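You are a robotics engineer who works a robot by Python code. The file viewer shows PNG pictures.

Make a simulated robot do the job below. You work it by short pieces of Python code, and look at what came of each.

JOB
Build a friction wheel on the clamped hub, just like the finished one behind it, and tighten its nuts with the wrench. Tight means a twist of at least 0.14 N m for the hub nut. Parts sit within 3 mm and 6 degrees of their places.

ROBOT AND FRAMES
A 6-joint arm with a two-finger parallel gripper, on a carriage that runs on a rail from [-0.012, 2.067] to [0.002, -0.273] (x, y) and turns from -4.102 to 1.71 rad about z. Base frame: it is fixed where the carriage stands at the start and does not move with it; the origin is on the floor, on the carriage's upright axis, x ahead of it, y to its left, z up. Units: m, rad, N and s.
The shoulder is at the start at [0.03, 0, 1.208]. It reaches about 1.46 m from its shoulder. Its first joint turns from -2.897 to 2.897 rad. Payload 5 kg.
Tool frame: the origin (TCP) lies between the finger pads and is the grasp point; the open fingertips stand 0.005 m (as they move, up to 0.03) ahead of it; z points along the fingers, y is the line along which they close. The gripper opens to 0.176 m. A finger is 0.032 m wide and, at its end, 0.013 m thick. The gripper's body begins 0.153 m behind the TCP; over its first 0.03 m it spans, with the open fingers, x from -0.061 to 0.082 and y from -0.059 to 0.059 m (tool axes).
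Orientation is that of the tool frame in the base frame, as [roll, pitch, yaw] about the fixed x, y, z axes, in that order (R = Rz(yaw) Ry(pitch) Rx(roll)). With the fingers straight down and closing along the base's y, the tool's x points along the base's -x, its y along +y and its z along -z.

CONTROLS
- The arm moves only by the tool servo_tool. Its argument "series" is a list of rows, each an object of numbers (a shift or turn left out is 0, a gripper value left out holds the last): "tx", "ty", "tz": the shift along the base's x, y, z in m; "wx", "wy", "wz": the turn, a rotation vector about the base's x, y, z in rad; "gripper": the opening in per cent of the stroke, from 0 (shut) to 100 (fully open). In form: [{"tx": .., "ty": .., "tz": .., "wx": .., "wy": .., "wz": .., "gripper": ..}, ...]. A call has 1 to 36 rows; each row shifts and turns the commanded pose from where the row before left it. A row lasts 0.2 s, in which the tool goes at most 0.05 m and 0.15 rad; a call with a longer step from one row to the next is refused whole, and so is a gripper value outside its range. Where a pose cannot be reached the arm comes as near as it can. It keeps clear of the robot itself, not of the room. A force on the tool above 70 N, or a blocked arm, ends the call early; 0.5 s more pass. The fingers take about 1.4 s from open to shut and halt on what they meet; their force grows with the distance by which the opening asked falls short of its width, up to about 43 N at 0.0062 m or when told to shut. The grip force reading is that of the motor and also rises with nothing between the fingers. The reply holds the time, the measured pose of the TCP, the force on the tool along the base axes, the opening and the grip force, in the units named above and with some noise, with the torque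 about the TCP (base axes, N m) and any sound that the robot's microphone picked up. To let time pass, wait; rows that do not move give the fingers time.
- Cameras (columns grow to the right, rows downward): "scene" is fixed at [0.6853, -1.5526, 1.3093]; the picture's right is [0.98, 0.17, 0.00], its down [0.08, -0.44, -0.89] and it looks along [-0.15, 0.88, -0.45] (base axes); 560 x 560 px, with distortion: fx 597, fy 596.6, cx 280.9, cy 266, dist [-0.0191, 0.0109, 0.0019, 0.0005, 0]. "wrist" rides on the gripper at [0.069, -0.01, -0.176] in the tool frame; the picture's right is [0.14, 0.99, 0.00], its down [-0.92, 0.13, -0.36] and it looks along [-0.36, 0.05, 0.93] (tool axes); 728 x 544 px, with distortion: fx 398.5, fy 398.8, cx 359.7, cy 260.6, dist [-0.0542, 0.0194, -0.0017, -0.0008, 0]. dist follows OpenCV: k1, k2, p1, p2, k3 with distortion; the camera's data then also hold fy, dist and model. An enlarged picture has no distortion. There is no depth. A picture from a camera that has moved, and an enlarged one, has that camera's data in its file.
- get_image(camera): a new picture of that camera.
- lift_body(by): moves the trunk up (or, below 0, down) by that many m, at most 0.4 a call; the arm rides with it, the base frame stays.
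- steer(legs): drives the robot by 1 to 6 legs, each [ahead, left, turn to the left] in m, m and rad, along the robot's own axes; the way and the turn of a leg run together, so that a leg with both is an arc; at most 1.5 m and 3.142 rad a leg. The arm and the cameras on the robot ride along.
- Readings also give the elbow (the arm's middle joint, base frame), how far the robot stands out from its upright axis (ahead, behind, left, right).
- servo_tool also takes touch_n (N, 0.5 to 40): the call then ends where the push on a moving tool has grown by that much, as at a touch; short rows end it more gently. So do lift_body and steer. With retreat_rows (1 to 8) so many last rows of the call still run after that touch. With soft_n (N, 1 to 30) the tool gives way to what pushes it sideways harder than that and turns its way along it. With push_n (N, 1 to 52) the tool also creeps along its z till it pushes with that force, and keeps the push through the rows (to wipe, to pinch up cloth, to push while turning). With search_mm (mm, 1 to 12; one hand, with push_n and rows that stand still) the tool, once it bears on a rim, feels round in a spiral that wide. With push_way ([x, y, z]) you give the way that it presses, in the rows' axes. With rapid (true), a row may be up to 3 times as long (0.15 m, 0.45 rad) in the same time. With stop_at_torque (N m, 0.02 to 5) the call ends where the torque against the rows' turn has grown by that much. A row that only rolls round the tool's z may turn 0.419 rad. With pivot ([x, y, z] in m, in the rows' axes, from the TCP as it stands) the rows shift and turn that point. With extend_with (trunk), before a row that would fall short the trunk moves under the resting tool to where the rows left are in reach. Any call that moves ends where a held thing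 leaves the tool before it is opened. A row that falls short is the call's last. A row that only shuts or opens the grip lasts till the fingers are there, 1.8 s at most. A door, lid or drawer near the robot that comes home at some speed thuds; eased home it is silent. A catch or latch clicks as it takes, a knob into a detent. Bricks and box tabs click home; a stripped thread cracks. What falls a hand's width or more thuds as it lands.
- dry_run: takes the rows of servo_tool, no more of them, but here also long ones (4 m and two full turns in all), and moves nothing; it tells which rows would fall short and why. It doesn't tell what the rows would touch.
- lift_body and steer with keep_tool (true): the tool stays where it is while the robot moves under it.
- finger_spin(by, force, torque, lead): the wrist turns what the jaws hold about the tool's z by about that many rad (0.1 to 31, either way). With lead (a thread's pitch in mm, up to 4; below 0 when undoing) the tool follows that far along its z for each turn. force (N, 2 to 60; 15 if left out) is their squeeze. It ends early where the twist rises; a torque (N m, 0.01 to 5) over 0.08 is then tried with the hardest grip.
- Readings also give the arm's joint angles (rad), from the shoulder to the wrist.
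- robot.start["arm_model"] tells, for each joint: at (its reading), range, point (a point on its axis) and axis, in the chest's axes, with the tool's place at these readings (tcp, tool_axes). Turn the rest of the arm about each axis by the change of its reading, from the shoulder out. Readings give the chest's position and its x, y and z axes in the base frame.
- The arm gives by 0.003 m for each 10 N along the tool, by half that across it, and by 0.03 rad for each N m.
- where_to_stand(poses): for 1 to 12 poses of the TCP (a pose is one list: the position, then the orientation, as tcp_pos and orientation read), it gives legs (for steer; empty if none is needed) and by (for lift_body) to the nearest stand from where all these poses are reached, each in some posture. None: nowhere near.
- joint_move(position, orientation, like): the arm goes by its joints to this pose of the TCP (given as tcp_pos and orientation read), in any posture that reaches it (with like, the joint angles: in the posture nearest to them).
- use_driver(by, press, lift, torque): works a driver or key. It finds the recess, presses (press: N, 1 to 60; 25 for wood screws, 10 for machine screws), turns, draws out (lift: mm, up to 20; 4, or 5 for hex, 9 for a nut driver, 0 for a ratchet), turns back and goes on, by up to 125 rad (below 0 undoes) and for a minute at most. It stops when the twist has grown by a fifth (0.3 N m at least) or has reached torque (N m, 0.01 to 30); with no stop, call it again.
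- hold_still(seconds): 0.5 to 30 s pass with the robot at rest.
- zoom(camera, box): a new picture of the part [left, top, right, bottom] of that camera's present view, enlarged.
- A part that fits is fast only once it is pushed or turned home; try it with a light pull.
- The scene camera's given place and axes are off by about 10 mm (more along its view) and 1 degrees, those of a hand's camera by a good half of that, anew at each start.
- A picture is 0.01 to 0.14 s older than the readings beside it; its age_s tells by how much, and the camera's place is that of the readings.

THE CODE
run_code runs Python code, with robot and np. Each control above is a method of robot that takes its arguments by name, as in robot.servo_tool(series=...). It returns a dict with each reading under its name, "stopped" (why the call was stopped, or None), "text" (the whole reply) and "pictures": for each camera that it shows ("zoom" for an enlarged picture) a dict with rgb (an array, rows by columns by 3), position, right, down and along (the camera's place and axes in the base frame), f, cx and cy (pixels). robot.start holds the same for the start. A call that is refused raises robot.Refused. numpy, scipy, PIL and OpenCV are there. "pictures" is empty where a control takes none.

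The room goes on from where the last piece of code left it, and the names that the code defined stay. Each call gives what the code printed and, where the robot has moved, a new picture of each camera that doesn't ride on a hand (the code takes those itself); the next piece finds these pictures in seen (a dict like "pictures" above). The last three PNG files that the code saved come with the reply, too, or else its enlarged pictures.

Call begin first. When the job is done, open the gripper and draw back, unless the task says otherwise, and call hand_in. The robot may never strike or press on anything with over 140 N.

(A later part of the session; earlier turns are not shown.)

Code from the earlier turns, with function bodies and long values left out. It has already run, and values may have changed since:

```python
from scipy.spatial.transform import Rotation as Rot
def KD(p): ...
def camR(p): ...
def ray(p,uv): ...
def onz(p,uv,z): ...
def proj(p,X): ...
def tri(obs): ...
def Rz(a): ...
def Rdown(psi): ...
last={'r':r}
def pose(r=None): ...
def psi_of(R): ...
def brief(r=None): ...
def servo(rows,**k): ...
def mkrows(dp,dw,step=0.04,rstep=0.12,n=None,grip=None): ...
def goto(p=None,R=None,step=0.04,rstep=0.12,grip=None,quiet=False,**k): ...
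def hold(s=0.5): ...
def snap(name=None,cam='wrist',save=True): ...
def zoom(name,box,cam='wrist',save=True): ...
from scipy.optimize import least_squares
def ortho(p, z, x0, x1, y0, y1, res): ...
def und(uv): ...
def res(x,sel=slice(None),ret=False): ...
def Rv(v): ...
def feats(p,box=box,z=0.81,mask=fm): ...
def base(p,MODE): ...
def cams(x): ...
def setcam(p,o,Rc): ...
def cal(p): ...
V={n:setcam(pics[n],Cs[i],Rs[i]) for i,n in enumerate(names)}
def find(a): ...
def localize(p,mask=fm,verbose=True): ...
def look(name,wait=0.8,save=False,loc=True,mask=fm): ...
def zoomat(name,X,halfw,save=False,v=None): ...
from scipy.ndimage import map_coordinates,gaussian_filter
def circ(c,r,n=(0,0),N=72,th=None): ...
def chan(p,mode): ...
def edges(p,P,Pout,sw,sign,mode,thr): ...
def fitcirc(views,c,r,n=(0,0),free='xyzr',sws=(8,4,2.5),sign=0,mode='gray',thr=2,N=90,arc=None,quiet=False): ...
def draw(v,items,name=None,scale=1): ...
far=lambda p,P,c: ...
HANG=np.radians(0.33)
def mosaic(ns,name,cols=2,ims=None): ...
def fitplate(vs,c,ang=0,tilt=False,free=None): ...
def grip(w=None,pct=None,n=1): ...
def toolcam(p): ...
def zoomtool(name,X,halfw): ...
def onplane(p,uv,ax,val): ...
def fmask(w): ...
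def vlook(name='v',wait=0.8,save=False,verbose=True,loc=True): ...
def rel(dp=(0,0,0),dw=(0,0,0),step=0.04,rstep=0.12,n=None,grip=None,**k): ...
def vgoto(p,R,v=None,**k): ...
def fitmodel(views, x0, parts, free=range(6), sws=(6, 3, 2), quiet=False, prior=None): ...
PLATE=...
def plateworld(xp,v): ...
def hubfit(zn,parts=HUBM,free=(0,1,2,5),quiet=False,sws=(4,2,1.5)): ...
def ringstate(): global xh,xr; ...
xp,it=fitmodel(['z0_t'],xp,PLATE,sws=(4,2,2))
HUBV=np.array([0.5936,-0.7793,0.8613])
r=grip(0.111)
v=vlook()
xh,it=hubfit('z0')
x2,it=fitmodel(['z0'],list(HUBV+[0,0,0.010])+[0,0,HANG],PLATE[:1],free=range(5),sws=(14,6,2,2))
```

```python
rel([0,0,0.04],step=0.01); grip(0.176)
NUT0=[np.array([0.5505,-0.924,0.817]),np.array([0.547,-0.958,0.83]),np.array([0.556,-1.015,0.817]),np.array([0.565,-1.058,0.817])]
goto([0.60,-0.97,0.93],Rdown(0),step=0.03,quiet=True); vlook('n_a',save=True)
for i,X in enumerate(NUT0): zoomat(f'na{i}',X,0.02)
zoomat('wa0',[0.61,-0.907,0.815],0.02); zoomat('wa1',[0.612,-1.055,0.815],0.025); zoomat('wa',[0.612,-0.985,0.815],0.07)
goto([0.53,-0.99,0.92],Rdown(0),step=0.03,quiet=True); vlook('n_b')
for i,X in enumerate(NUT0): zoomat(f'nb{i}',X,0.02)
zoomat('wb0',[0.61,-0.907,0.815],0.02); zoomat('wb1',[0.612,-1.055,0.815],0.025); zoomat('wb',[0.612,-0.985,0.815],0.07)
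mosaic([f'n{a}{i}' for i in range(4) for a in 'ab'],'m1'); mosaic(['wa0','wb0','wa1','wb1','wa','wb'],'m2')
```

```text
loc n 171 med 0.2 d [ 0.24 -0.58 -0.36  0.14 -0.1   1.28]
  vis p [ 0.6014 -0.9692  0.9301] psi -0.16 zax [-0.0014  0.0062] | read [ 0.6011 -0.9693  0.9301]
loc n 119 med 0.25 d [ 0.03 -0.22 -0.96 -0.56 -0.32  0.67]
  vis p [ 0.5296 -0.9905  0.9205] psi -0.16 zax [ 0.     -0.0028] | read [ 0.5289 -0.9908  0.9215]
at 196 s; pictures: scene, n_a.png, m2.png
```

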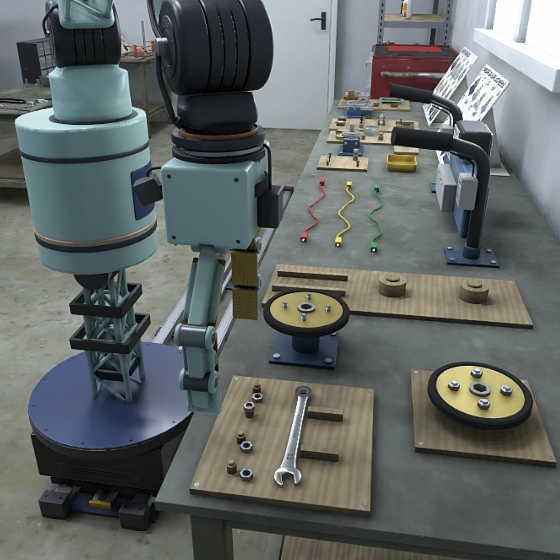

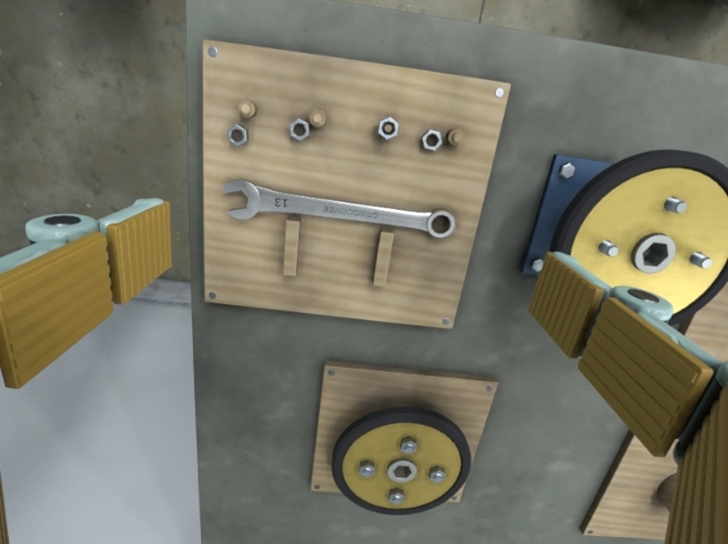

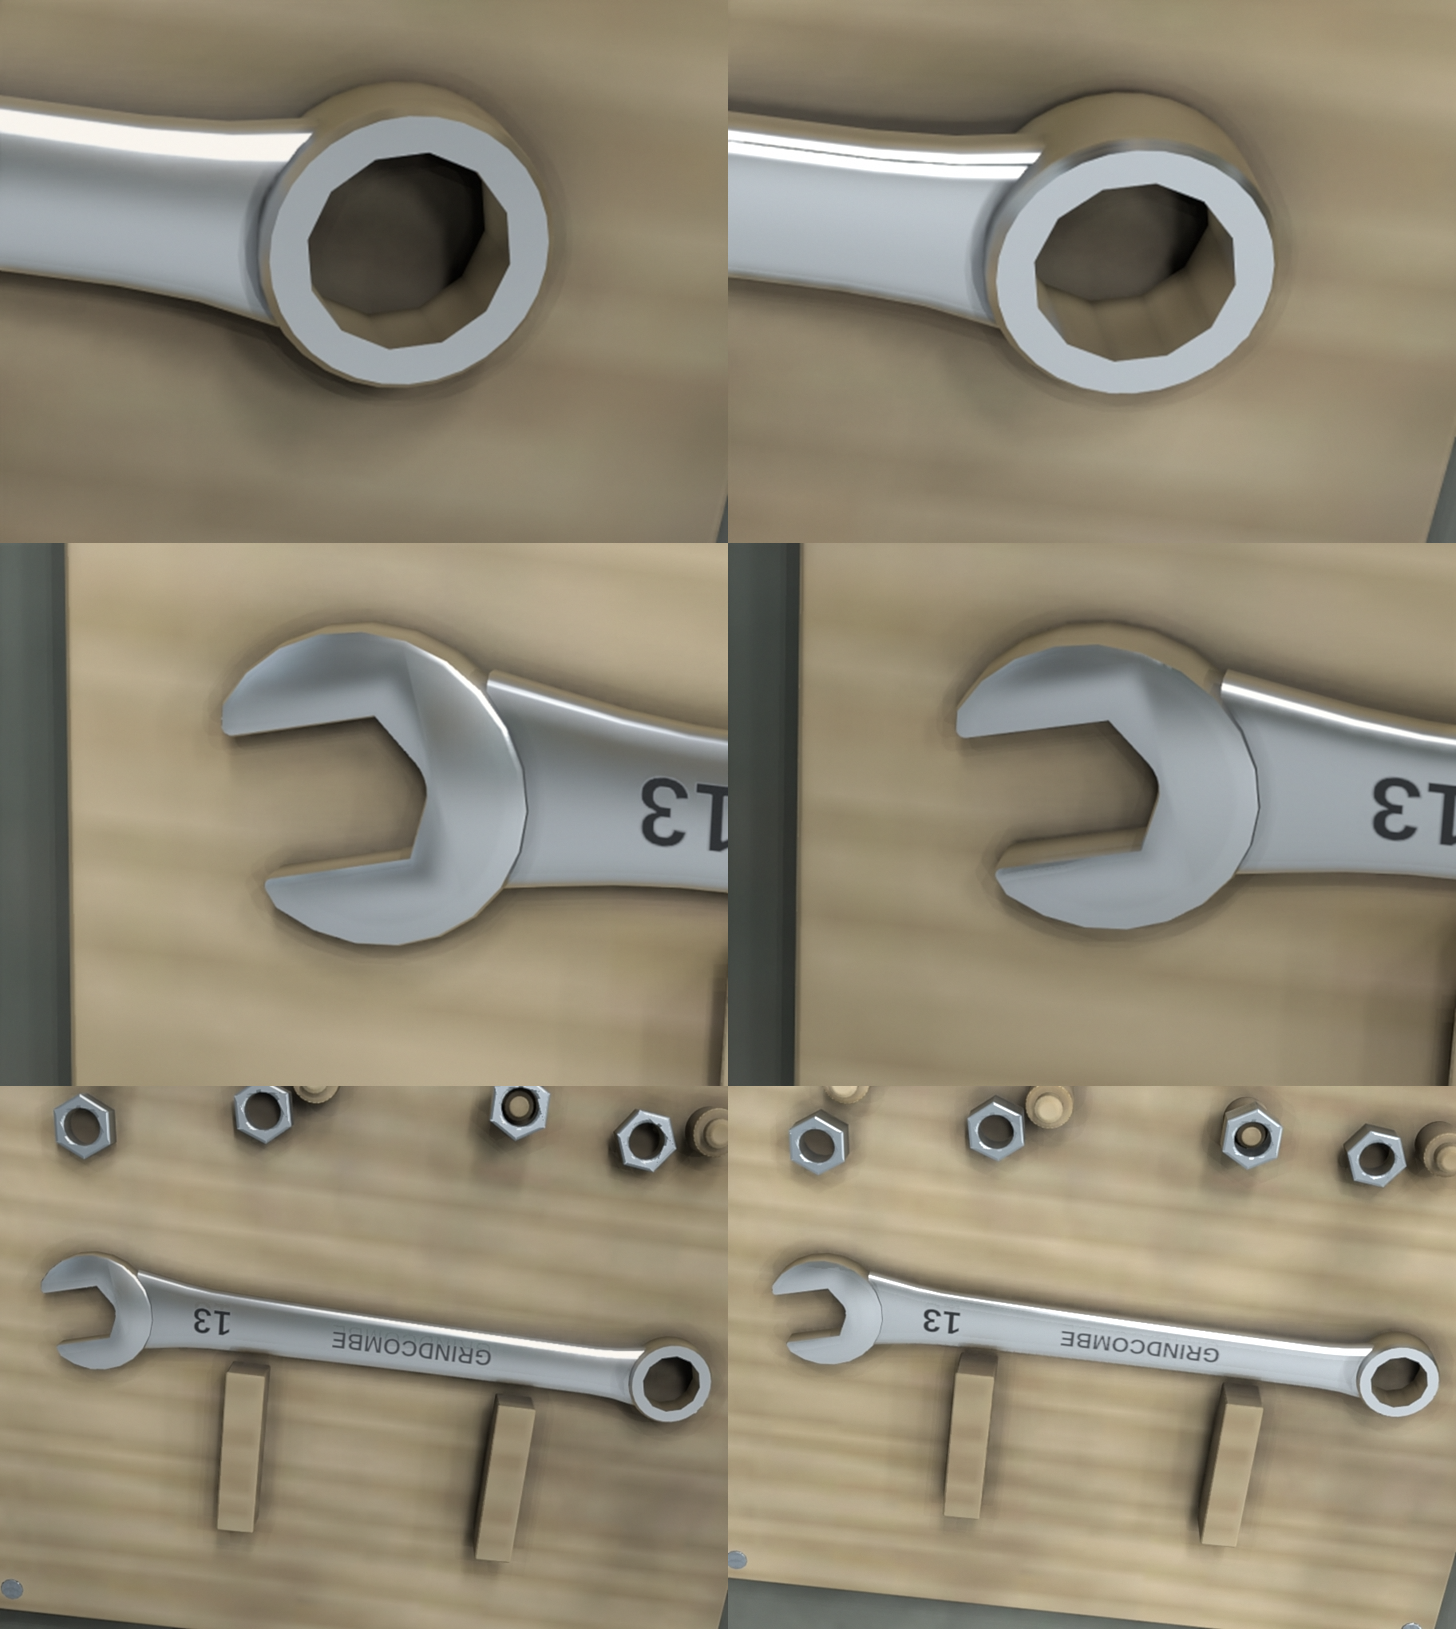

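View /workdir/runs/start0/m1.png

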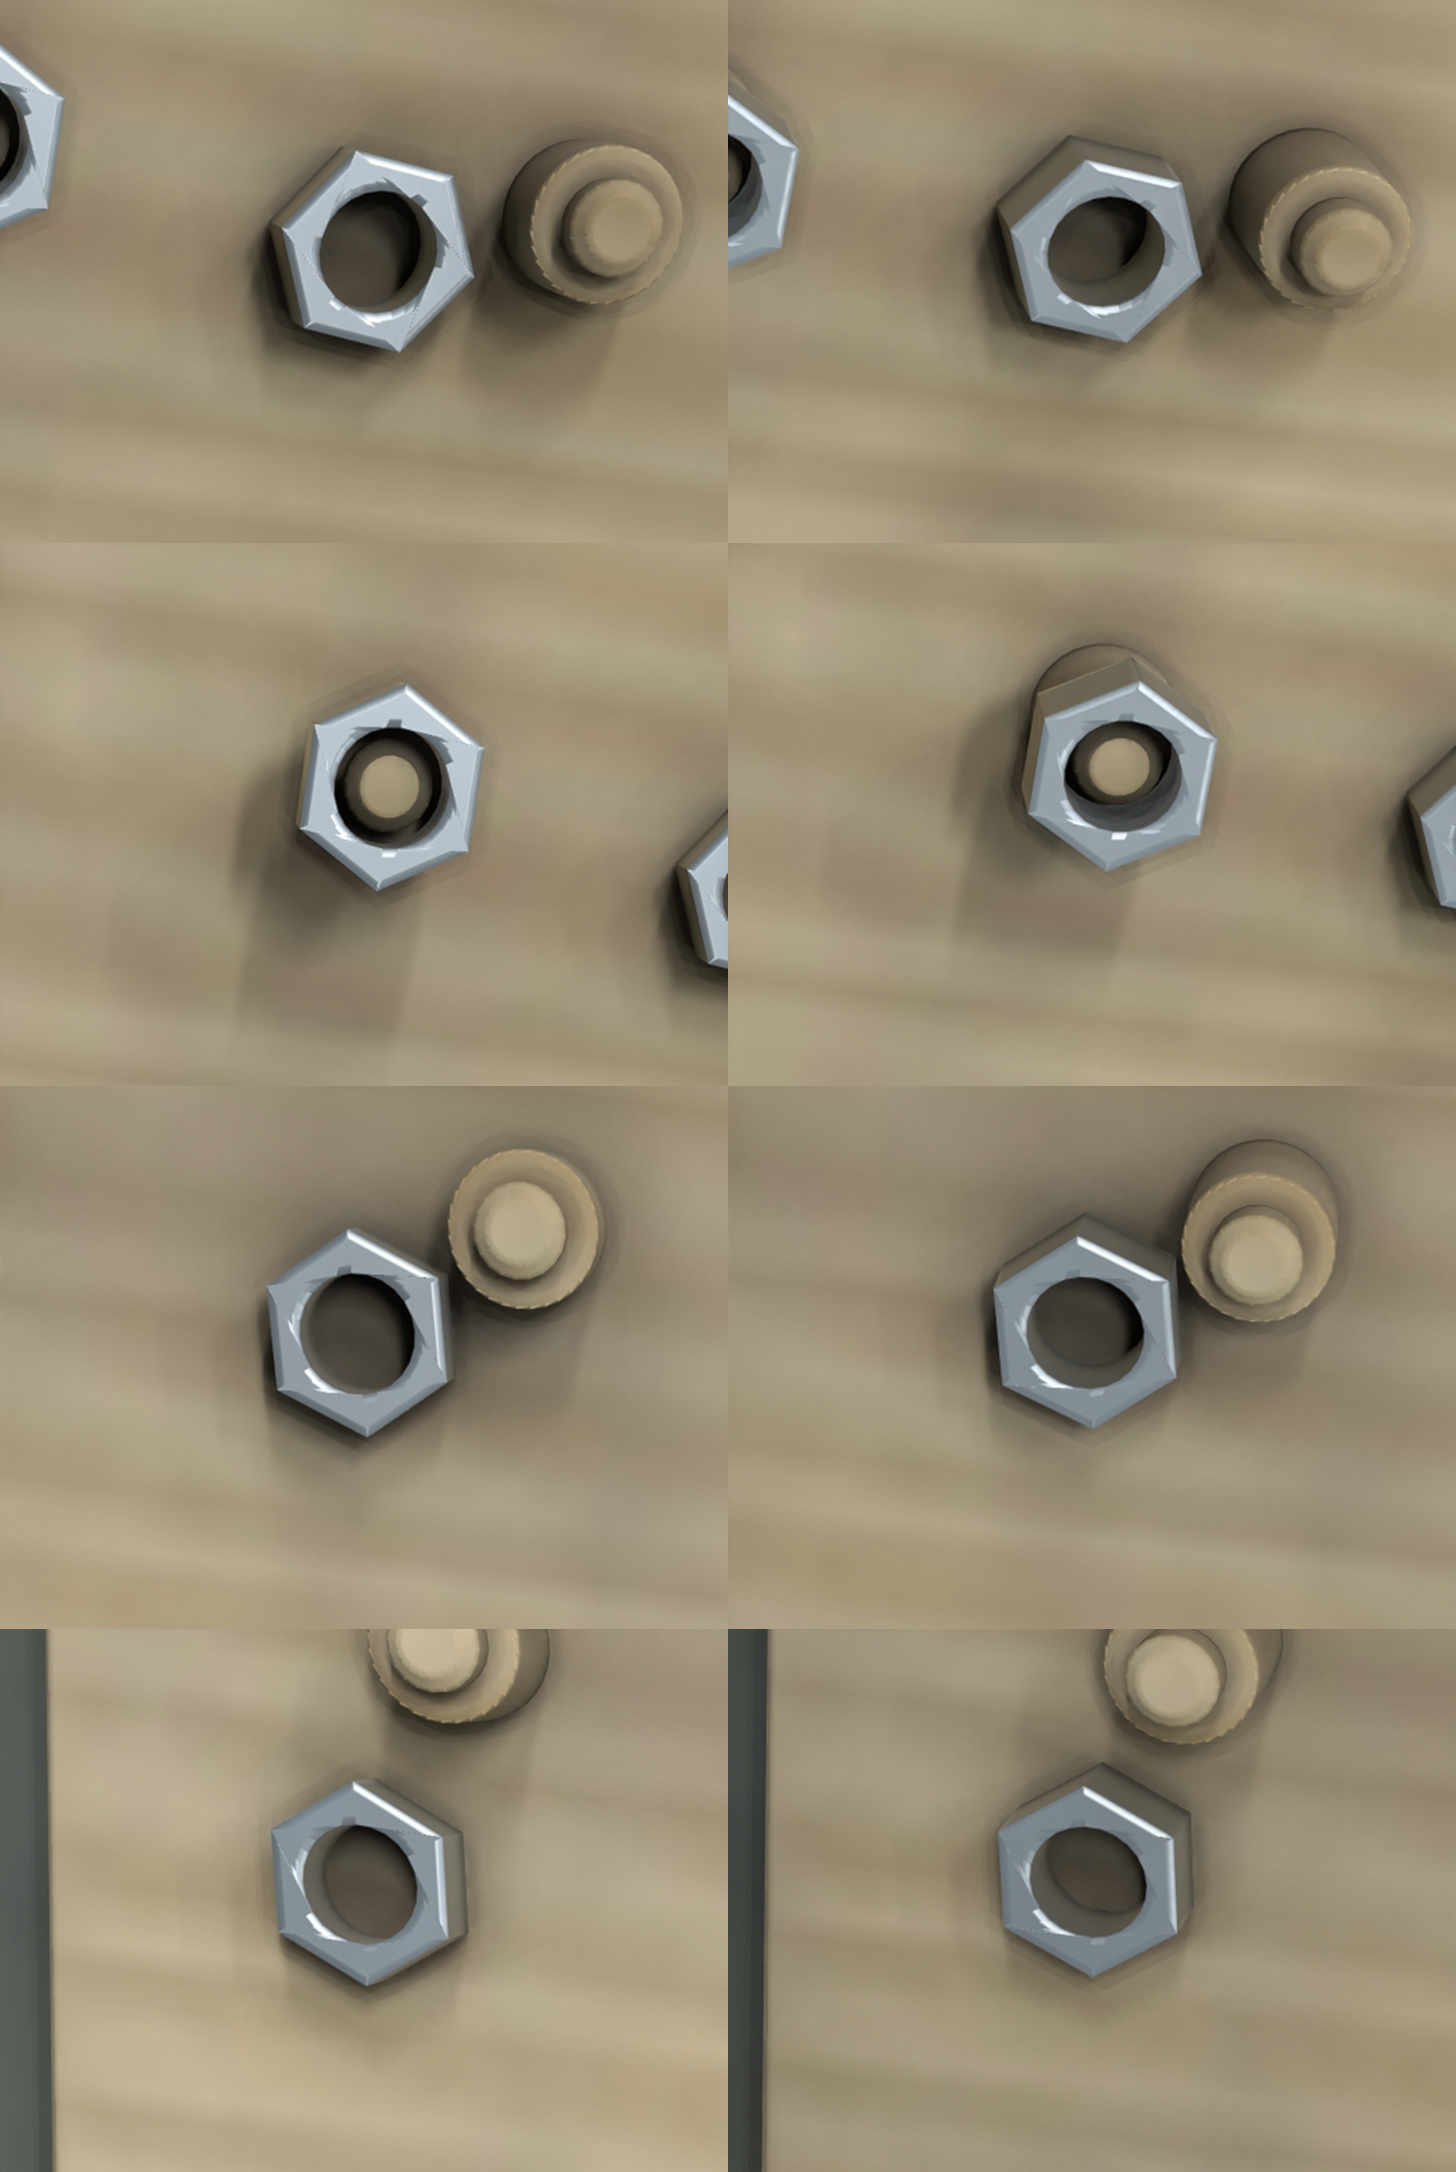

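```python
ca=[[(357,152),(452,176),(473,276),(400,351),(307,327),(284,228)],[(406,141),(483,204),(467,309),(377,346),(300,284),(315,182)],[(349,145),(439,193),(447,295),(367,350),(278,302),(268,200)],[(354,153),(441,209),(449,311),(367,356),(280,302),(273,202)]]
cb=[[(357,161),(451,180),(473,273),(398,342),(306,322),(283,231)],[(411,139),(489,197),(472,293),(379,327),(300,269),(317,175)],[(349,151),(440,196),(448,292),(365,342),(274,297),(266,203)],[(355,158),(447,209),(449,304),(365,348),(274,299),(270,203)]]
NUT=[]
for i in range(4):
    P=np.array([tri([(V[f'na{i}'],a),(V[f'nb{i}'],b)])[0] for a,b in zip(ca[i],cb[i])])
    c=P.mean(0); z=(P[:,0]-c[0])+1j*(P[:,1]-c[1]); an=np.angle((z**6).sum())/6
    print(i,c,'R',abs(z).mean(),'corner angle',np.degrees(an),'z',P[:,2]); NUT.append(np.r_[c,an])
PEG=[tri([(V['na0'],(617,229)),(V['nb0'],(620,255))])[0],tri([(V['na1'],(390,243)),(V['nb1'],(391,224))])[0],tri([(V['na2'],(520,143)),(V['nb2'],(529,175))])[0],tri([(V['na3'],(433,16)),(V['nb3'],(445,51))])[0]]
print(np.array(PEG))
sh=tri([(V['na2'],(523,143)),(V['nb2'],(531,162))])[0];print(sh,np.linalg.norm(onz(V['na2'],(448,143),sh[2])-sh))
for i in (0,2,3):
    d=PEG[i]-NUT[i][:3]; print(i,'peg dist',np.hypot(*d[:2]),'dir',np.degrees(np.arctan2(d[1],d[0])),'flat normals',np.degrees(NUT[i][3])+np.array([30,90,150]))
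print('ring',tri([(V['wa0'],(409,250)),(V['wb0'],(407,271))]))
for a,b in [((375,173),(381,178)),((411,315),(414,307)),((228,193),(234,195)),((268,337),(272,331)),((427,250),(430,246))]: print(tri([(V['wa1'],a),(V['wb1'],b)]))
print('block',tri([(V['wa'],(227,287)),(V['wb'],(231,287))]),tri([(V['wa'],(267,290)),(V['wb'],(266,291))]),tri([(V['wa'],(497,320)),(V['wb'],(497,315))]),tri([(V['wa'],(534,323)),(V['wb'],(534,319))]))
```

```text
0 [ 0.5488 -0.9231  0.8164] R 0.0074340012909965844 corner angle 23.9034874204305 z [0.8163 0.8154 0.8162 0.8165 0.8171 0.8166]
1 [ 0.5448 -0.9557  0.8265] R 0.007456683531863794 corner angle 0.49096935997893476 z [0.8267 0.8268 0.8266 0.8265 0.8263 0.8262]
2 [ 0.5544 -1.0158  0.8163] R 0.007452045656567264 corner angle 10.091886321428554 z [0.8161 0.8162 0.8167 0.8164 0.8162 0.8164]
3 [ 0.5639 -1.0585  0.8163] R 0.00744775294432179 corner angle 5.349766440455532 z [0.8163 0.8161 0.816  0.8166 0.8169 0.8161]
[[ 0.5445 -0.9075  0.8233]
 [ 0.5448 -0.9557  0.8242]
 [ 0.545  -1.0037  0.8234]
 [ 0.5455 -1.052   0.8221]]
[ 0.5451 -1.0038  0.8199] 0.0056666109713291975
0 peg dist 0.01616157528541948 dir 105.4007020826225 flat normals [ 53.9035 113.9035 173.9035]
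2 peg dist 0.015375640119429844 dir 127.90865901969336 flat normals [ 40.0919 100.0919 160.0919]
3 peg dist 0.019456334781123828 dir 160.4642632760439 flat normals [ 35.3498  95.3498 155.3498]
ring (array([ 0.6072, -0.9051,  0.8188]), [array([ 0.4, -0. ]), array([-0.4,  0. ])])
(array([ 0.6021, -1.0541,  0.8155]), [array([ 0.4, -0.1]), array([-0.4,  0.1])])
(array([ 0.6152, -1.0504,  0.8154]), [array([ 0.5, -0.1]), array([-0.5,  0.1])])
(array([ 0.6059, -1.0676,  0.8152]), [array([ 0.5, -0.1]), array([-0.5,  0.1])])
(array([ 0.6186, -1.0632,  0.817 ]), [array([ 0.6, -0.1]), array([-0.6,  0.1])])
(array([ 0.6089, -1.0494,  0.8146]), [array([ 0., -0.]), array([-0.,  0.])])
block (array([ 0.6187, -1.0188,  0.8213]), [array([ 1.4, -0.2]), array([-1.4,  0.3])]) (array([ 0.6182, -1.0092,  0.8218]), [array([-1. ,  0.1]), array([ 0.9, -0.2])]) (array([ 0.6194, -0.9489,  0.8182]), [array([ 0.4, -0.1]), array([-0.4,  0. ])]) (array([ 0.6185, -0.9394,  0.8194]), [array([ 0.4, -0.1]), array([-0.4,  0. ])])
at 196 s; pictures: none, as the robot has not moved
```

```python
grip(0.012)
goto([0.668,-0.979,0.90],Rdown(0),step=0.03,quiet=True)
goto([0.668,-0.979,0.846],Rdown(0),step=0.01,quiet=True); v=vlook()
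r=rel([0,0,-0.014],step=0.0006,touch_n=2.5); brief(); v=vlook(save=True); brief()
print('tip',v['pt'][2]-0.8098)
zoom('z1',[290,370,390,470],cam='scene');
```

```text
loc n 65 med 0.31 d [ 0.67 -0.42 -0.91  0.46  0.28  0.59]
  vis p [ 0.6684 -0.9801  0.8443] psi -0.18 zax [ 0.0081 -0.002 ] | read [ 0.667  -0.98    0.8455]
t 205.3 p [ 0.6673 -0.9784  0.8372] psi -0.2 zax [ 0.009  -0.0026 -1.    ] F [0.1, 0.4, 0.3] T [-0.04, -0.01, -0.01] op 0.0123 gf 0.0 stop: stopped in row 16: the force on the tool changed by as much as was asked; the commanded pose now lies on the row's line, as far along as the tool got
loc n 63 med 0.28 d [ 0.38 -0.53 -1.12  0.92 -0.72  0.43]
  vis p [ 0.668  -0.9795  0.8359] psi -0.17 zax [ 0.0096 -0.0013] | read [ 0.6673 -0.9784  0.8372]
t 206.1 p [ 0.6673 -0.9784  0.8372] psi -0.2 zax [ 0.009  -0.0026 -1.    ] F [-0.1, 0.1, 0.3] T [-0.01, 0.0, 0.03] op 0.0123 gf 0.1 stop: None
tip 0.026119007082049395
at 206 s; pictures: scene, v.png, z1.png
```

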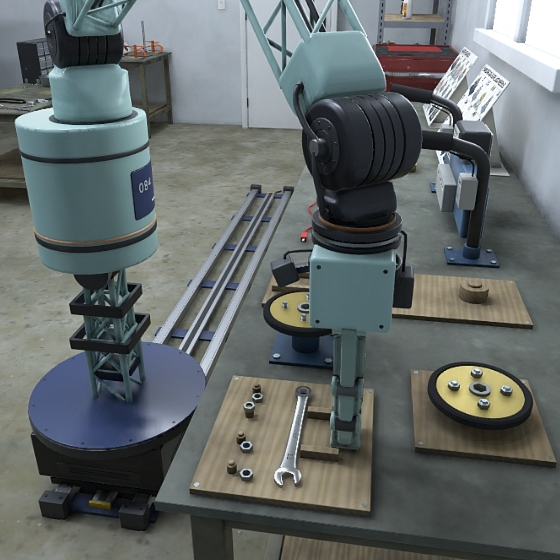

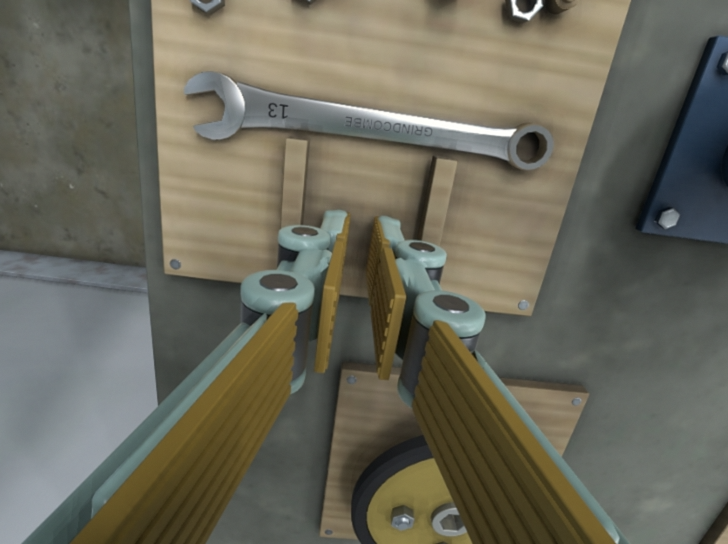

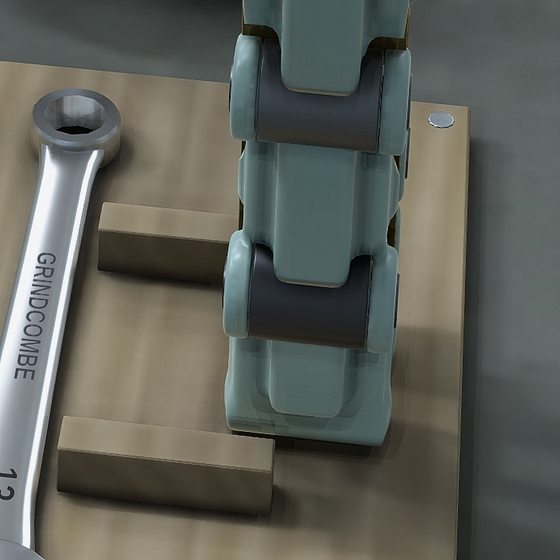

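```python
TIP=0.026
def shape(q,k=1.0):
    if isinstance(q[1],tuple):
        R=q[1][1]*k; n=q[4]//6; t=np.linspace(0.15,0.85,n)[:,None]
        C=np.c_[R*np.cos(np.arange(7)*np.pi/3),R*np.sin(np.arange(7)*np.pi/3),np.zeros(7)]
        return np.array(q[0])+np.vstack([C[i]*(1-t)+C[i+1]*t for i in range(6)])
    return circ(q[0],q[1]*k,N=q[4])
def fitmodel(views,x0,parts,free=range(6),sws=(6,3,2),quiet=False):
    x=np.array(x0,float); free=list(free)
    def pts(x,q,k=1.0):
        M=Rv([x[3],x[4],0])@Rz(x[5]); return x[:3]+shape(q,k)@M.T, x[:3]+M@np.array(q[0])
    for sw in sws:
        E=[]
        for v in views:
            p=V[v]
            for q in parts:
                P,c=pts(x,q); e,nr,ok=edges(p,P,pts(x,q,1.05)[0],sw,q[2],q[3],q[6] if len(q)>6 else 2)
                if q[5]:
                    d=(c-p['position'])[:2]; u=((P-c)[:,:2]@d)/np.linalg.norm(P-c,axis=1)/abs((c-p['position'])[2])
                    ok&=(u*q[5]>-0.03)
                E.append((p,q,e,nr,ok))
        def rr(y):
            z=x.copy();z[free]=y
            return np.concatenate([((proj(p,pts(z,q)[0])-e)*nr).sum(1)[ok] for p,q,e,nr,ok in E])
        s=least_squares(rr,x[free],loss='cauchy',f_scale=max(0.4,sw/5),x_scale=0.001); x[free]=s.x
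    if not quiet: print('model c',np.round(x[:3]*1000,2),'tilt',np.round(np.degrees(x[3:5]),2),'yaw %.2f'%np.degrees(x[5]),'n',len(s.fun),'med %.2f'%np.median(abs(s.fun)),'in',int((abs(s.fun)<1).sum()))
    return x,[pts(x,q)[0] for q in parts]
def chan(p,mode):
    k='_g'+mode
    if k not in p:
        a=p['rgb'].astype(float)
        g={'gray':a.mean(2),'yel':(a[...,0]+a[...,1])/2-a[...,2],'log':60*np.log(a.mean(2)+5),'steel':200*(a[...,2]-a[...,0])/(a.sum(2)/3+20),'blue':a[...,2]}[mode]
        p[k]=gaussian_filter(g,0.8)
    return p[k]
c=fitcirc(['na1','nb1'],NUT[1][:3],0.0042,sign=1,mode='blue',sws=(8,4,2))
NUTM=[([0,0,0],('hex',0.0075),-1,'blue',60,0,1.5),([0,0,0],c[3],1,'blue',48,0,1.5)]
for i in range(4):
    x,it=fitmodel([f'na{i}',f'nb{i}'],np.r_[NUT[i][:3],0,0,NUT[i][3]],NUTM,free=[0,1,2,5],sws=(5,3,2))
rel([0,0,0.045],step=0.015); grip(0.024)
n=NUT[1]; PS=n[3]
goto([n[0],n[1],0.885],Rdown(PS),step=0.03,quiet=True)
goto([n[0],n[1],0.860],Rdown(PS),step=0.01,quiet=True); v=vlook()
zoomat('z0',n[:3],0.016); x,it=fitmodel(['z0'],np.r_[n[:3],0,0,n[3]],NUTM,free=[0,1,5],sws=(14,6,3,2)); draw('z0',it,'z0')
print('in tool',v['Rt'].T@(x[:3]-v['pt'])*1000)
```

```text
circle [ 0.5448 -0.9556  0.8263] r 0.00438 tilt [0. 0.] n 177 med 0.53 in 125
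model c [ 548.83 -923.15  816.39] tilt [0. 0.] yaw 23.81 n 211 med 0.56 in 180
model c [ 544.8  -955.66  826.4 ] tilt [0. 0.] yaw 0.83 n 187 med 0.54 in 136
model c [  554.42 -1015.91   816.31] tilt [0. 0.] yaw 10.56 n 216 med 0.59 in 180
model c [  563.81 -1058.61   816.37] tilt [0. 0.] yaw 5.37 n 213 med 0.44 in 187
loc n 36 med 0.31 d [ 0.29 -0.59 -0.55  0.47  0.66 -0.67]
  vis p [ 0.5441 -0.9562  0.8588] psi 0.31 zax [-0.0002 -0.0038] | read [ 0.5435 -0.9556  0.8601]
model c [ 544.67 -955.8   826.51] tilt [0. 0.] yaw 0.18 n 108 med 0.44 in 104
in tool [-0.5442  0.5507 32.2487]
at 211 s; pictures: scene, z0.png
```

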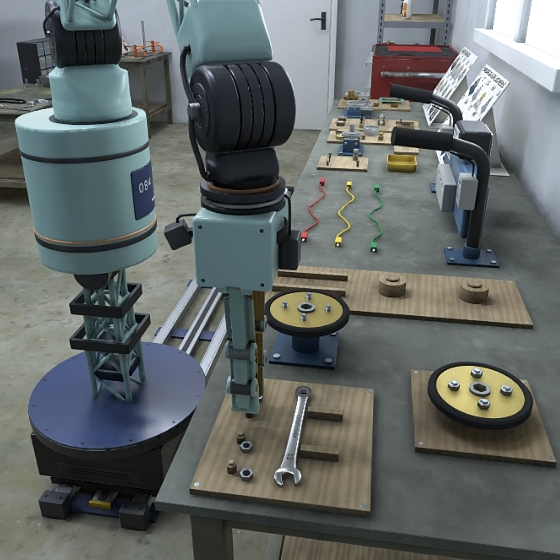

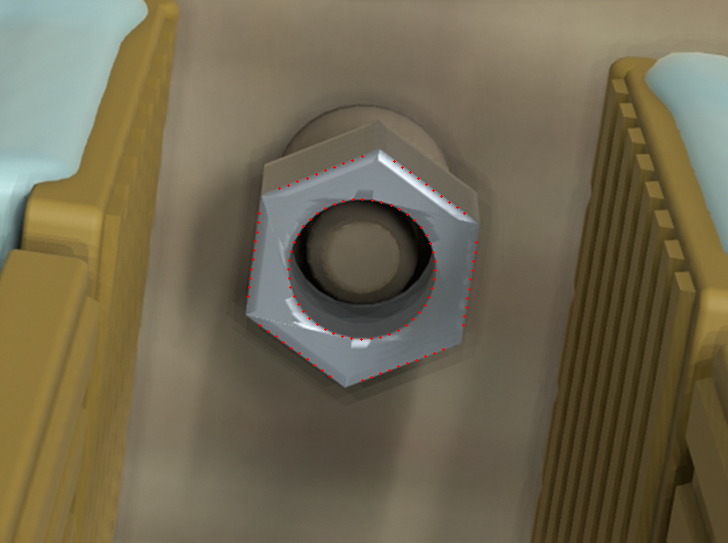

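```python
def nutlook(n,quiet=True,sws=(14,6,3,2),wait=0.8):
    v=vlook(verbose=False,wait=wait); zoomat('z0',n[:3],0.016)
    x,it=fitmodel(['z0'],np.r_[n[:3],0,0,n[-1]],NUTM,free=[0,1,5],sws=sws,quiet=quiet); draw('z0',it,'z0')
    return x,v['Rt'].T@(x[:3]-v['pt']),v
def roll(a,step=0.3,**k):
    _,R=pose(); ax=last['v']['Rt'][:,2] if False else np.array([0,0,-1.])
    return rel(dw=ax*a,rstep=min(step,0.14),**k)
D=[]
for a in (0,-90,90,90,90,-90,-90):
    if a: roll(np.radians(a))
    x,t,v=nutlook(NUT[1]); D.append((psi_of(v['Rt']),t,v['pt']))
    print('%.1f'%np.degrees(D[-1][0]),t*1000,v['pt'],v['Rt'][:2,2],last['r']['joint angles'])
A=[];b=[]
for ps,t,_ in D:
    M=Rdown(ps).T[:2,:2]; A.append(np.c_[np.eye(2),M]); b.append(t[:2])
s,*_=np.linalg.lstsq(np.vstack(A),np.concatenate(b),rcond=None); print(s*1000,(np.vstack(A)@s-np.concatenate(b))*1000)
```

```text
0.3 [-0.5792  0.5629 32.3634] [ 0.5441 -0.9563  0.8589] [ 0.0001 -0.0035] [0.942, 0.958, 0.0, 1.548, -0.003, 0.632, -0.944]
90.3 [-0.3336 -0.5353 32.4536] [ 0.5438 -0.956   0.859 ] [ 0.0019 -0.0024] [0.944, 0.958, 0.0, 1.548, 0.002, 0.634, -2.52]
0.4 [-0.8387  1.0392 32.6914] [ 0.5439 -0.9568  0.8592] [-0.0008 -0.0024] [0.942, 0.958, 0.0, 1.548, -0.003, 0.632, -0.946]
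-89.6 [ 0.5475  1.0816 32.5467] [ 0.5439 -0.9567  0.8591] [-0.0056 -0.0009] [0.941, 0.96, 0.0, 1.543, -0.009, 0.641, 0.63]
-179.6 [ 0.7913 -0.1868 32.3775] [ 0.5438 -0.9563  0.8589] [-0.0007  0.0002] [0.944, 0.96, 0.0, 1.545, 0.0, 0.637, 2.192]
-89.5 [ 0.7333  0.7241 31.748 ] [ 0.5441 -0.957   0.8583] [0.     0.0006] [0.944, 0.96, 0.0, 1.545, 0.002, 0.635, 0.618]
0.1 [-0.4728  0.8196 31.8638] [ 0.5443 -0.9566  0.8584] [-0.0003  0.0025] [0.944, 0.96, 0.0, 1.543, 0.003, 0.641, -0.948]
[0.1083 0.2507 0.7097 0.5202] [-0.0251  0.204  -0.075   0.0739  0.2339 -0.273   0.0765 -0.1179  0.03   -0.0781 -0.111   0.2408 -0.1293 -0.0496]
at 234 s; pictures: scene, z0.png
```

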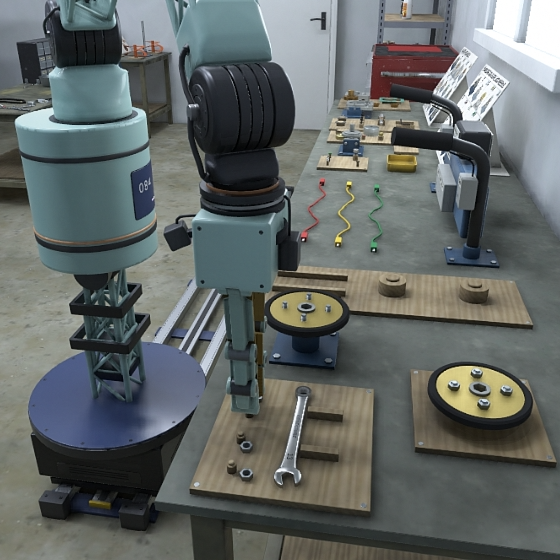

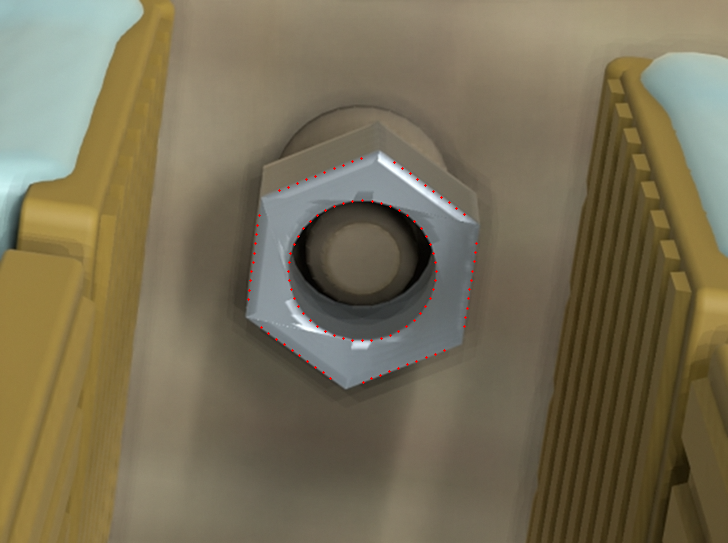

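```python
AX=np.array([0.0001,0.0002])
def center_nut(n,PS,depth=0.021,off=(0,0),tol=(0.0003,0.0006,0.0006),it=6,first=None):
    for k in range(it):
        x,t,v=nutlook(n)
        e=t-np.r_[AX+off,depth]
        print('  err',np.round(e*1000,2),'dpsi %.1f'%np.degrees(psi_of(v['Rt'])-PS),'zax',v['Rt'][:2,2])
        if np.all(abs(e)<tol): break
        d=v['Rt']@e
        if np.linalg.norm(d)>0.003:
            r=rel(d,Rot.from_matrix(Rdown(PS)@v['Rt'].T).as_rotvec(),step=0.002,touch_n=3)
            if r['stopped']: print(r['stopped']); break
        else: rel(d*0.8)
    return x,t,v
x,t,v=center_nut(NUT[1],NUT[1][3])
grip(0.017); grip(0.007); hold(0.5); brief()
x,t,v=nutlook(NUT[1],quiet=False); print(t*1000)
```

```text
err [-0.6   0.63 10.96] dpsi -0.4 zax [-0.0004  0.0022]
  err [ 0.34 -0.27  0.4 ] dpsi 0.1 zax [ 0.0003 -0.0053]
  err [ 0.34 -0.25  0.44] dpsi 0.1 zax [ 0.0002 -0.0052]
  err [-0.49  0.91  0.35] dpsi 0.1 zax [ 0.0005 -0.0056]
  err [-0.6  -0.04 -0.81] dpsi 0.1 zax [ 0.0014 -0.0063]
  err [ 0.27 -0.21  0.45] dpsi 0.1 zax [ 0.0008 -0.0051]
t 243.5 p [ 0.5457 -0.9543  0.8479] psi 0.5 zax [ 0.001  -0.0046 -1.    ] F [0.2, 0.4, -0.1] T [-0.01, -0.01, 0.02] op 0.0126 gf 31.2 stop: None
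model c [ 544.83 -955.64  826.51] tilt [0. 0.] yaw -0.35 n 91 med 0.40 in 80
[ 0.318   0.1382 21.517 ]
at 244 s; pictures: scene, z0.png
```

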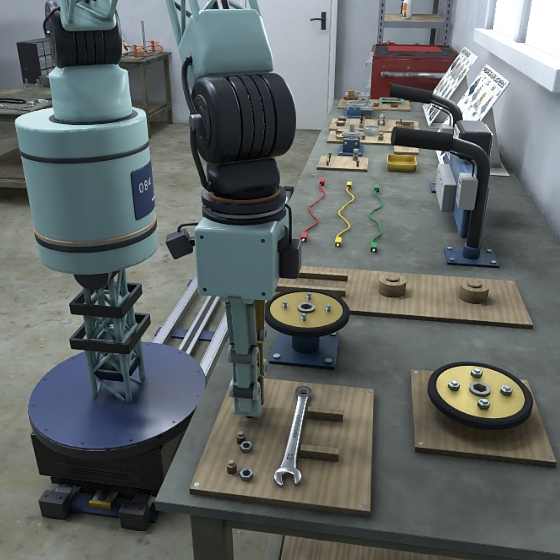

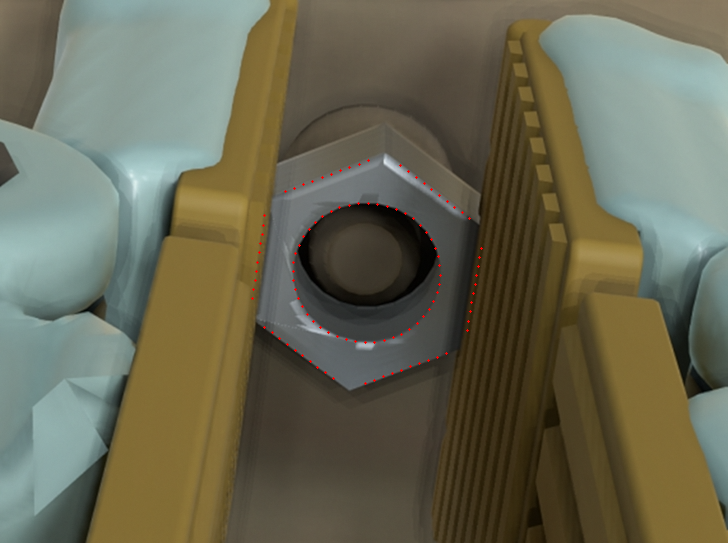

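```python
def nut_in_tool(x0=None,quiet=True,free=(0,1,5)):
    x0=np.array([0.0002,0.0002,0.0213,0,0,0]) if x0 is None else x0
    zoomtool('z1',x0[:3],0.016)
    x,it=fitmodel(['z1_t'],x0,NUTM,free=free,sws=(10,5,3,2),quiet=quiet); draw('z1_t',it,'z1'); return x
xn=np.r_[t,0,0,0]
rel([0,0,0.010],step=0.002); rel([0,0,0.09],step=0.02); v=vlook(verbose=False); brief()
xn=nut_in_tool(xn,quiet=False)
STUD=[np.r_[HUBV[:2]+0.032*np.array([np.cos(HANG+a),np.sin(HANG+a)]),0.8809] for a in np.arange(4)*np.pi/2]
print(np.array(STUD))
s=STUD[3]; PS=np.radians(90)
goto([s[0],s[1],0.945],Rdown(PS),step=0.03,quiet=True)
goto([s[0],s[1],s[2]+0.028+0.008],Rdown(PS),step=0.01,quiet=True); v=vlook(save=True)
zoomat('z0',HUBV+[0,0,0.015],0.045); xh,it=hubfit('z0'); draw('z0',it,'z0')
xn=nut_in_tool(xn,quiet=False)
```

```text
t 248.0 p [ 0.5443 -0.9541  0.9494] psi 0.5 zax [ 0.001  -0.0046 -1.    ] F [0.2, 0.5, -0.1] T [0.01, 0.01, -0.04] op 0.0126 gf 30.5 stop: None
model c [ 0.38  0.62 21.52] tilt [0. 0.] yaw 0.22 n 43 med 0.30 in 37
[[ 0.6256 -0.7791  0.8809]
 [ 0.5934 -0.7473  0.8809]
 [ 0.5616 -0.7795  0.8809]
 [ 0.5938 -0.8113  0.8809]]
loc n 74 med 0.23 d [ 0.36  1.27 -0.64  0.83 -0.37  0.13]
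  vis p [ 0.5951 -0.8116  0.9153] psi 90.43 zax [ 0.007  -0.0032] | read [ 0.5942 -0.8134  0.9154]
model c [ 593.69 -779.21  860.64] tilt [0. 0.] yaw 0.78 n 88 med 0.31 in 80
model c [ 0.32  0.14 21.52] tilt [0. 0.] yaw 0.13 n 63 med 0.55 in 45
at 253 s; pictures: scene, v.png, z0.png, z1.png
```

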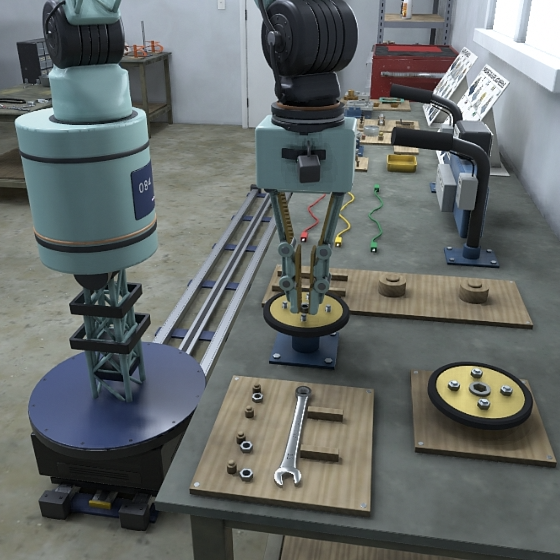

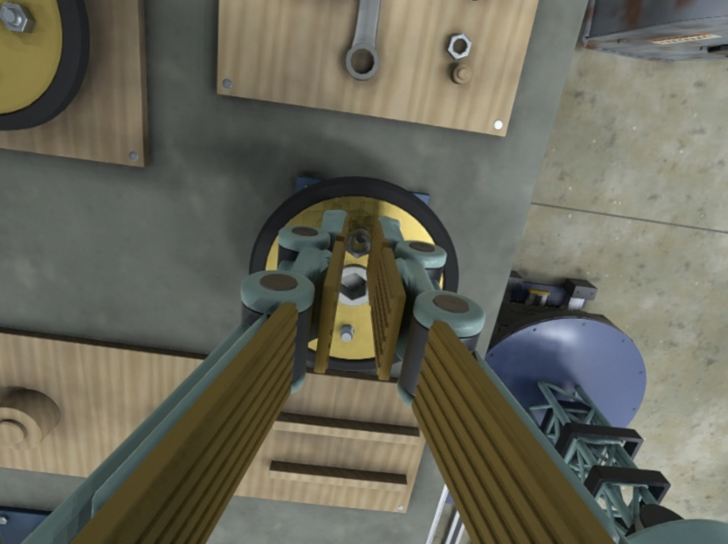

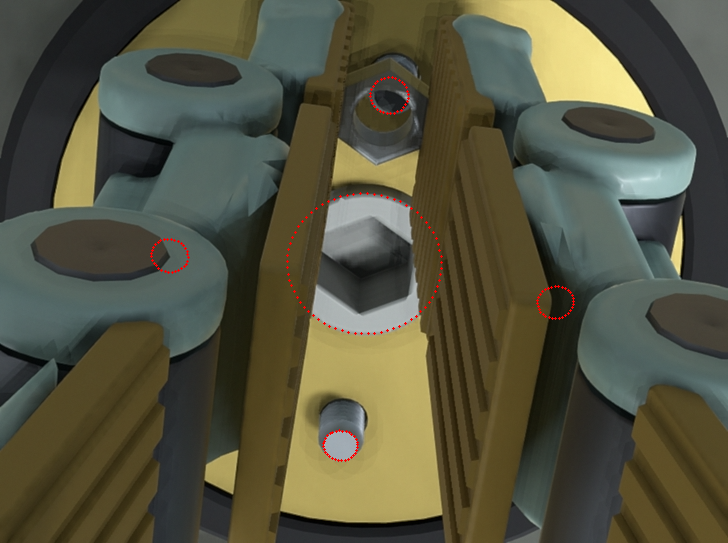

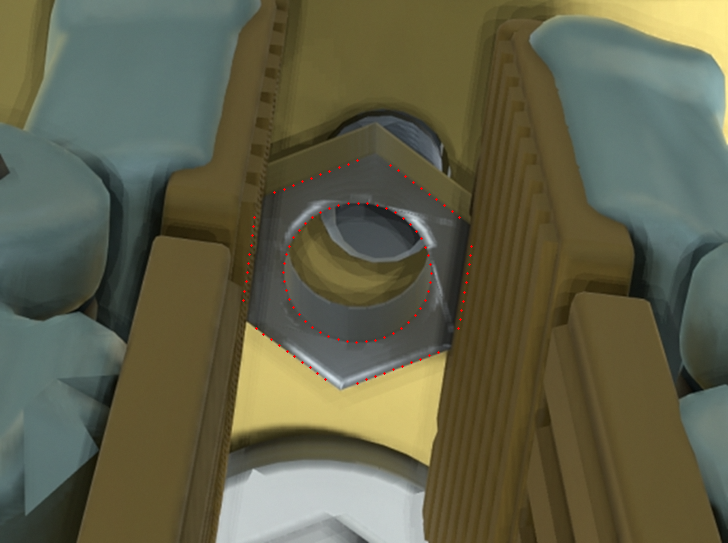

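```python
def nut_err(s,xn,wait=0.8):
    v=vlook(verbose=False,wait=wait); b=v['pt']+v['Rt']@(xn[:3]+[0,0,0.0065])
    return b-s,v
def align(s,xn,PS,h=0.0015,tol=0.00035,it=8):
    for k in range(it):
        e,v=nut_err(s,xn); print('  e',np.round(e*1000,2),'zax',v['Rt'][:2,2])
        d=-e+[0,0,h]
        if np.hypot(*e[:2])<tol and abs(d[2])<0.001: break
        if np.linalg.norm(d)>0.003: rel(d,Rot.from_matrix(Rdown(PS)@v['Rt'].T).as_rotvec(),step=0.002,touch_n=3)
        else: rel(np.r_[d[:2]*0.7,d[2]*(abs(d[2])>0.001)])
    return e,v
def showstud(s,name='z1'):
    zoomtool(name,[0,0,0.022],0.016); draw(name,[circ(s,0.003,N=24)],name)
PS=np.radians(105)
align(s,xn,PS)
r=rel([0,0,-0.006],step=0.0004,touch_n=3); brief()
e,v=nut_err(s,xn); print(e*1000); showstud(s); print(last['r']['text'])
```

```text
e [ 1.4  -0.66  6.31] zax [ 0.007  -0.0031]
  e [-1.03  0.07  1.55] zax [-0.0019  0.0033]
  e [-1.04  0.07  1.48] zax [-0.0016  0.0035]
  e [-0.02  0.33  1.59] zax [-0.002   0.0029]
t 261.2 p [ 0.5937 -0.8116  0.9064] psi 104.6 zax [-0.0033  0.0022 -1.    ] F [-1.1, -0.1, -0.2] T [0.01, 0.01, 0.01] op 0.0126 gf 31.1 stop: stopped in row 13: the force on the tool changed by as much as was asked; the commanded pose now lies on the row's line, as far along as the tool got
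[-0.1626 -0.0651 -3.5037]
t: 262.0
tcp_pos: [0.5937, -0.8116, 0.9064]
orientation: [3.139, 0.003, -1.318]
ft_force: [-0.5, -1.5, 0.0]
mean force: [-0.65, -0.6, -0.31]
ft_torque: [0.0, 0.0, 0.01]
opening: 0.0126
gripper_force: 31.6
joint angles: [0.785, 0.829, 0.0, 1.756, 0.0, 0.562, -2.609]
elbow: [0.39, -0.6069, 1.6139]
trunk travel left (down, up): [-0.175, 0.175]
robot x, y, heading: [-0.0011, -0.2475, 0.002]
stands out: [0.665, 0.247, 2.547, 0.649]
chest position: [0.0003, -0.249, 1.2084]
chest axes: [[1.0, 0.0, 0.0], [0.0, 1.0, 0.0], [0.0, 0.0, 1.0]]
at 262 s; pictures: scene, z1.png
```

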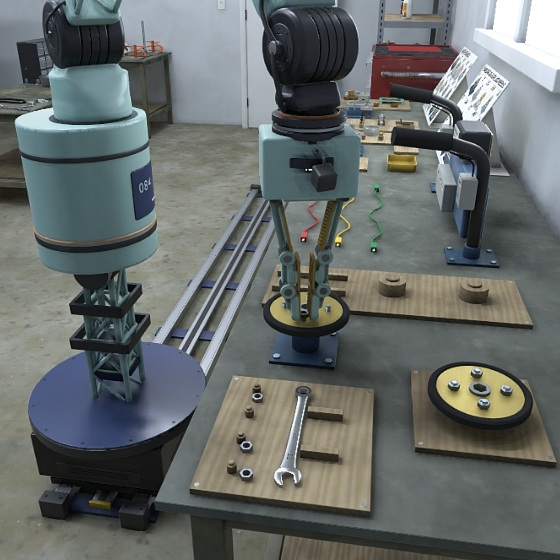

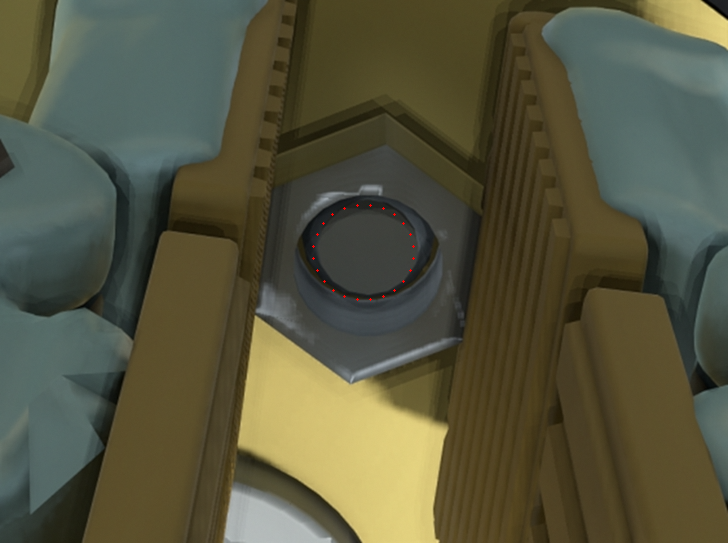

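```python
r=servo([{'wz':-0.2}]*26,push_n=3,stop_at_torque=0.12); print(r['text'])
e,v=nut_err(s,xn); print(e*1000,v['Rt'][:2,2]); showstud(s); brief()
```

```text
t: 267.7
tcp_pos: [0.5937, -0.8112, 0.9053]
orientation: [3.136, 0.002, -0.232]
ft_force: [-2.1, 0.0, 3.3]
ft_torque: [0.0, 0.08, 0.0]
opening: 0.0126
gripper_force: 31.0
joint angles: [0.784, 0.827, 0.0, 1.759, -0.009, 0.55, 2.599]
elbow: [0.3919, -0.6104, 1.6152]
joints allow a turn about the tool's z of: [0.349, -5.585]
trunk travel left (down, up): [-0.175, 0.175]
robot x, y, heading: [-0.0011, -0.2474, 0.002]
stands out: [0.68, 0.247, 2.547, 0.633]
chest position: [0.0001, -0.2489, 1.2084]
chest axes: [[1.0, -0.0001, 0.0002], [0.0001, 1.0, 0.0], [-0.0002, 0.0, 1.0]]
[-0.1533 -0.2949 -4.795 ] [ 0.0006 -0.0043]
t 268.5 p [ 0.5937 -0.8112  0.9053] psi 166.7 zax [-0.0013 -0.0054 -1.    ] F [0.2, -1.5, 2.2] T [-0.01, 0.05, 0.05] op 0.0126 gf 30.9 stop: None
at 268 s; pictures: scene, z1.png
```

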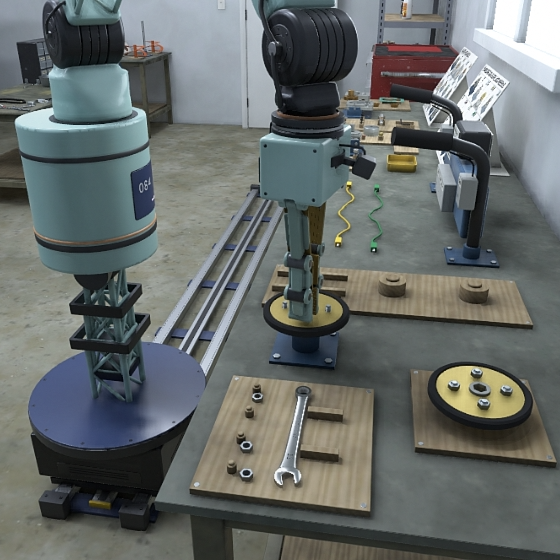

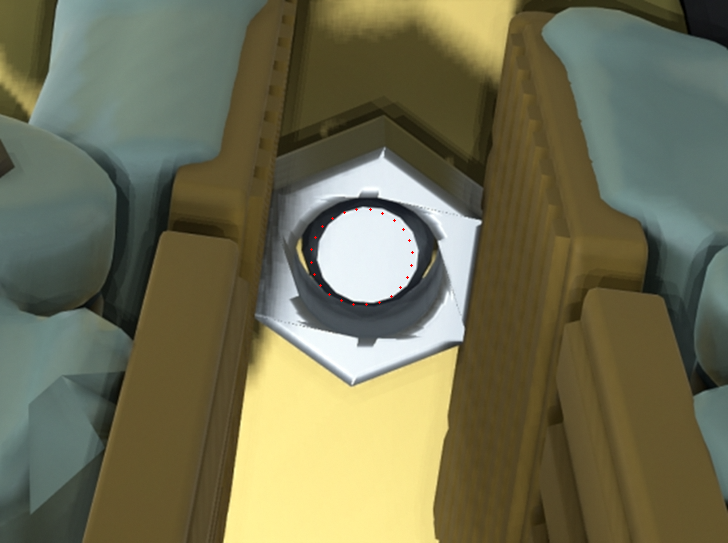

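```python
r=rel([0,0,0.003],step=0.0004,touch_n=5); brief()
e,v=nut_err(s,xn); print(e*1000); brief()
```

```text
t 270.7 p [ 0.5937 -0.8112  0.9053] psi 166.7 zax [-0.0032 -0.005  -1.    ] F [-0.4, -0.4, -0.5] T [0.0, 0.03, 0.01] op 0.0126 gf 31.3 stop: stopped in row 8: the force on the tool changed by as much as was asked; the commanded pose now lies on the row's line, as far along as the tool got
[-0.1049 -0.2988 -4.6943]
t 271.5 p [ 0.5937 -0.8112  0.9053] psi 166.7 zax [-0.0032 -0.005  -1.    ] F [0.2, 0.1, -0.1] T [-0.03, 0.02, -0.01] op 0.0126 gf 31.1 stop: None
at 271 s; pictures: scene
```

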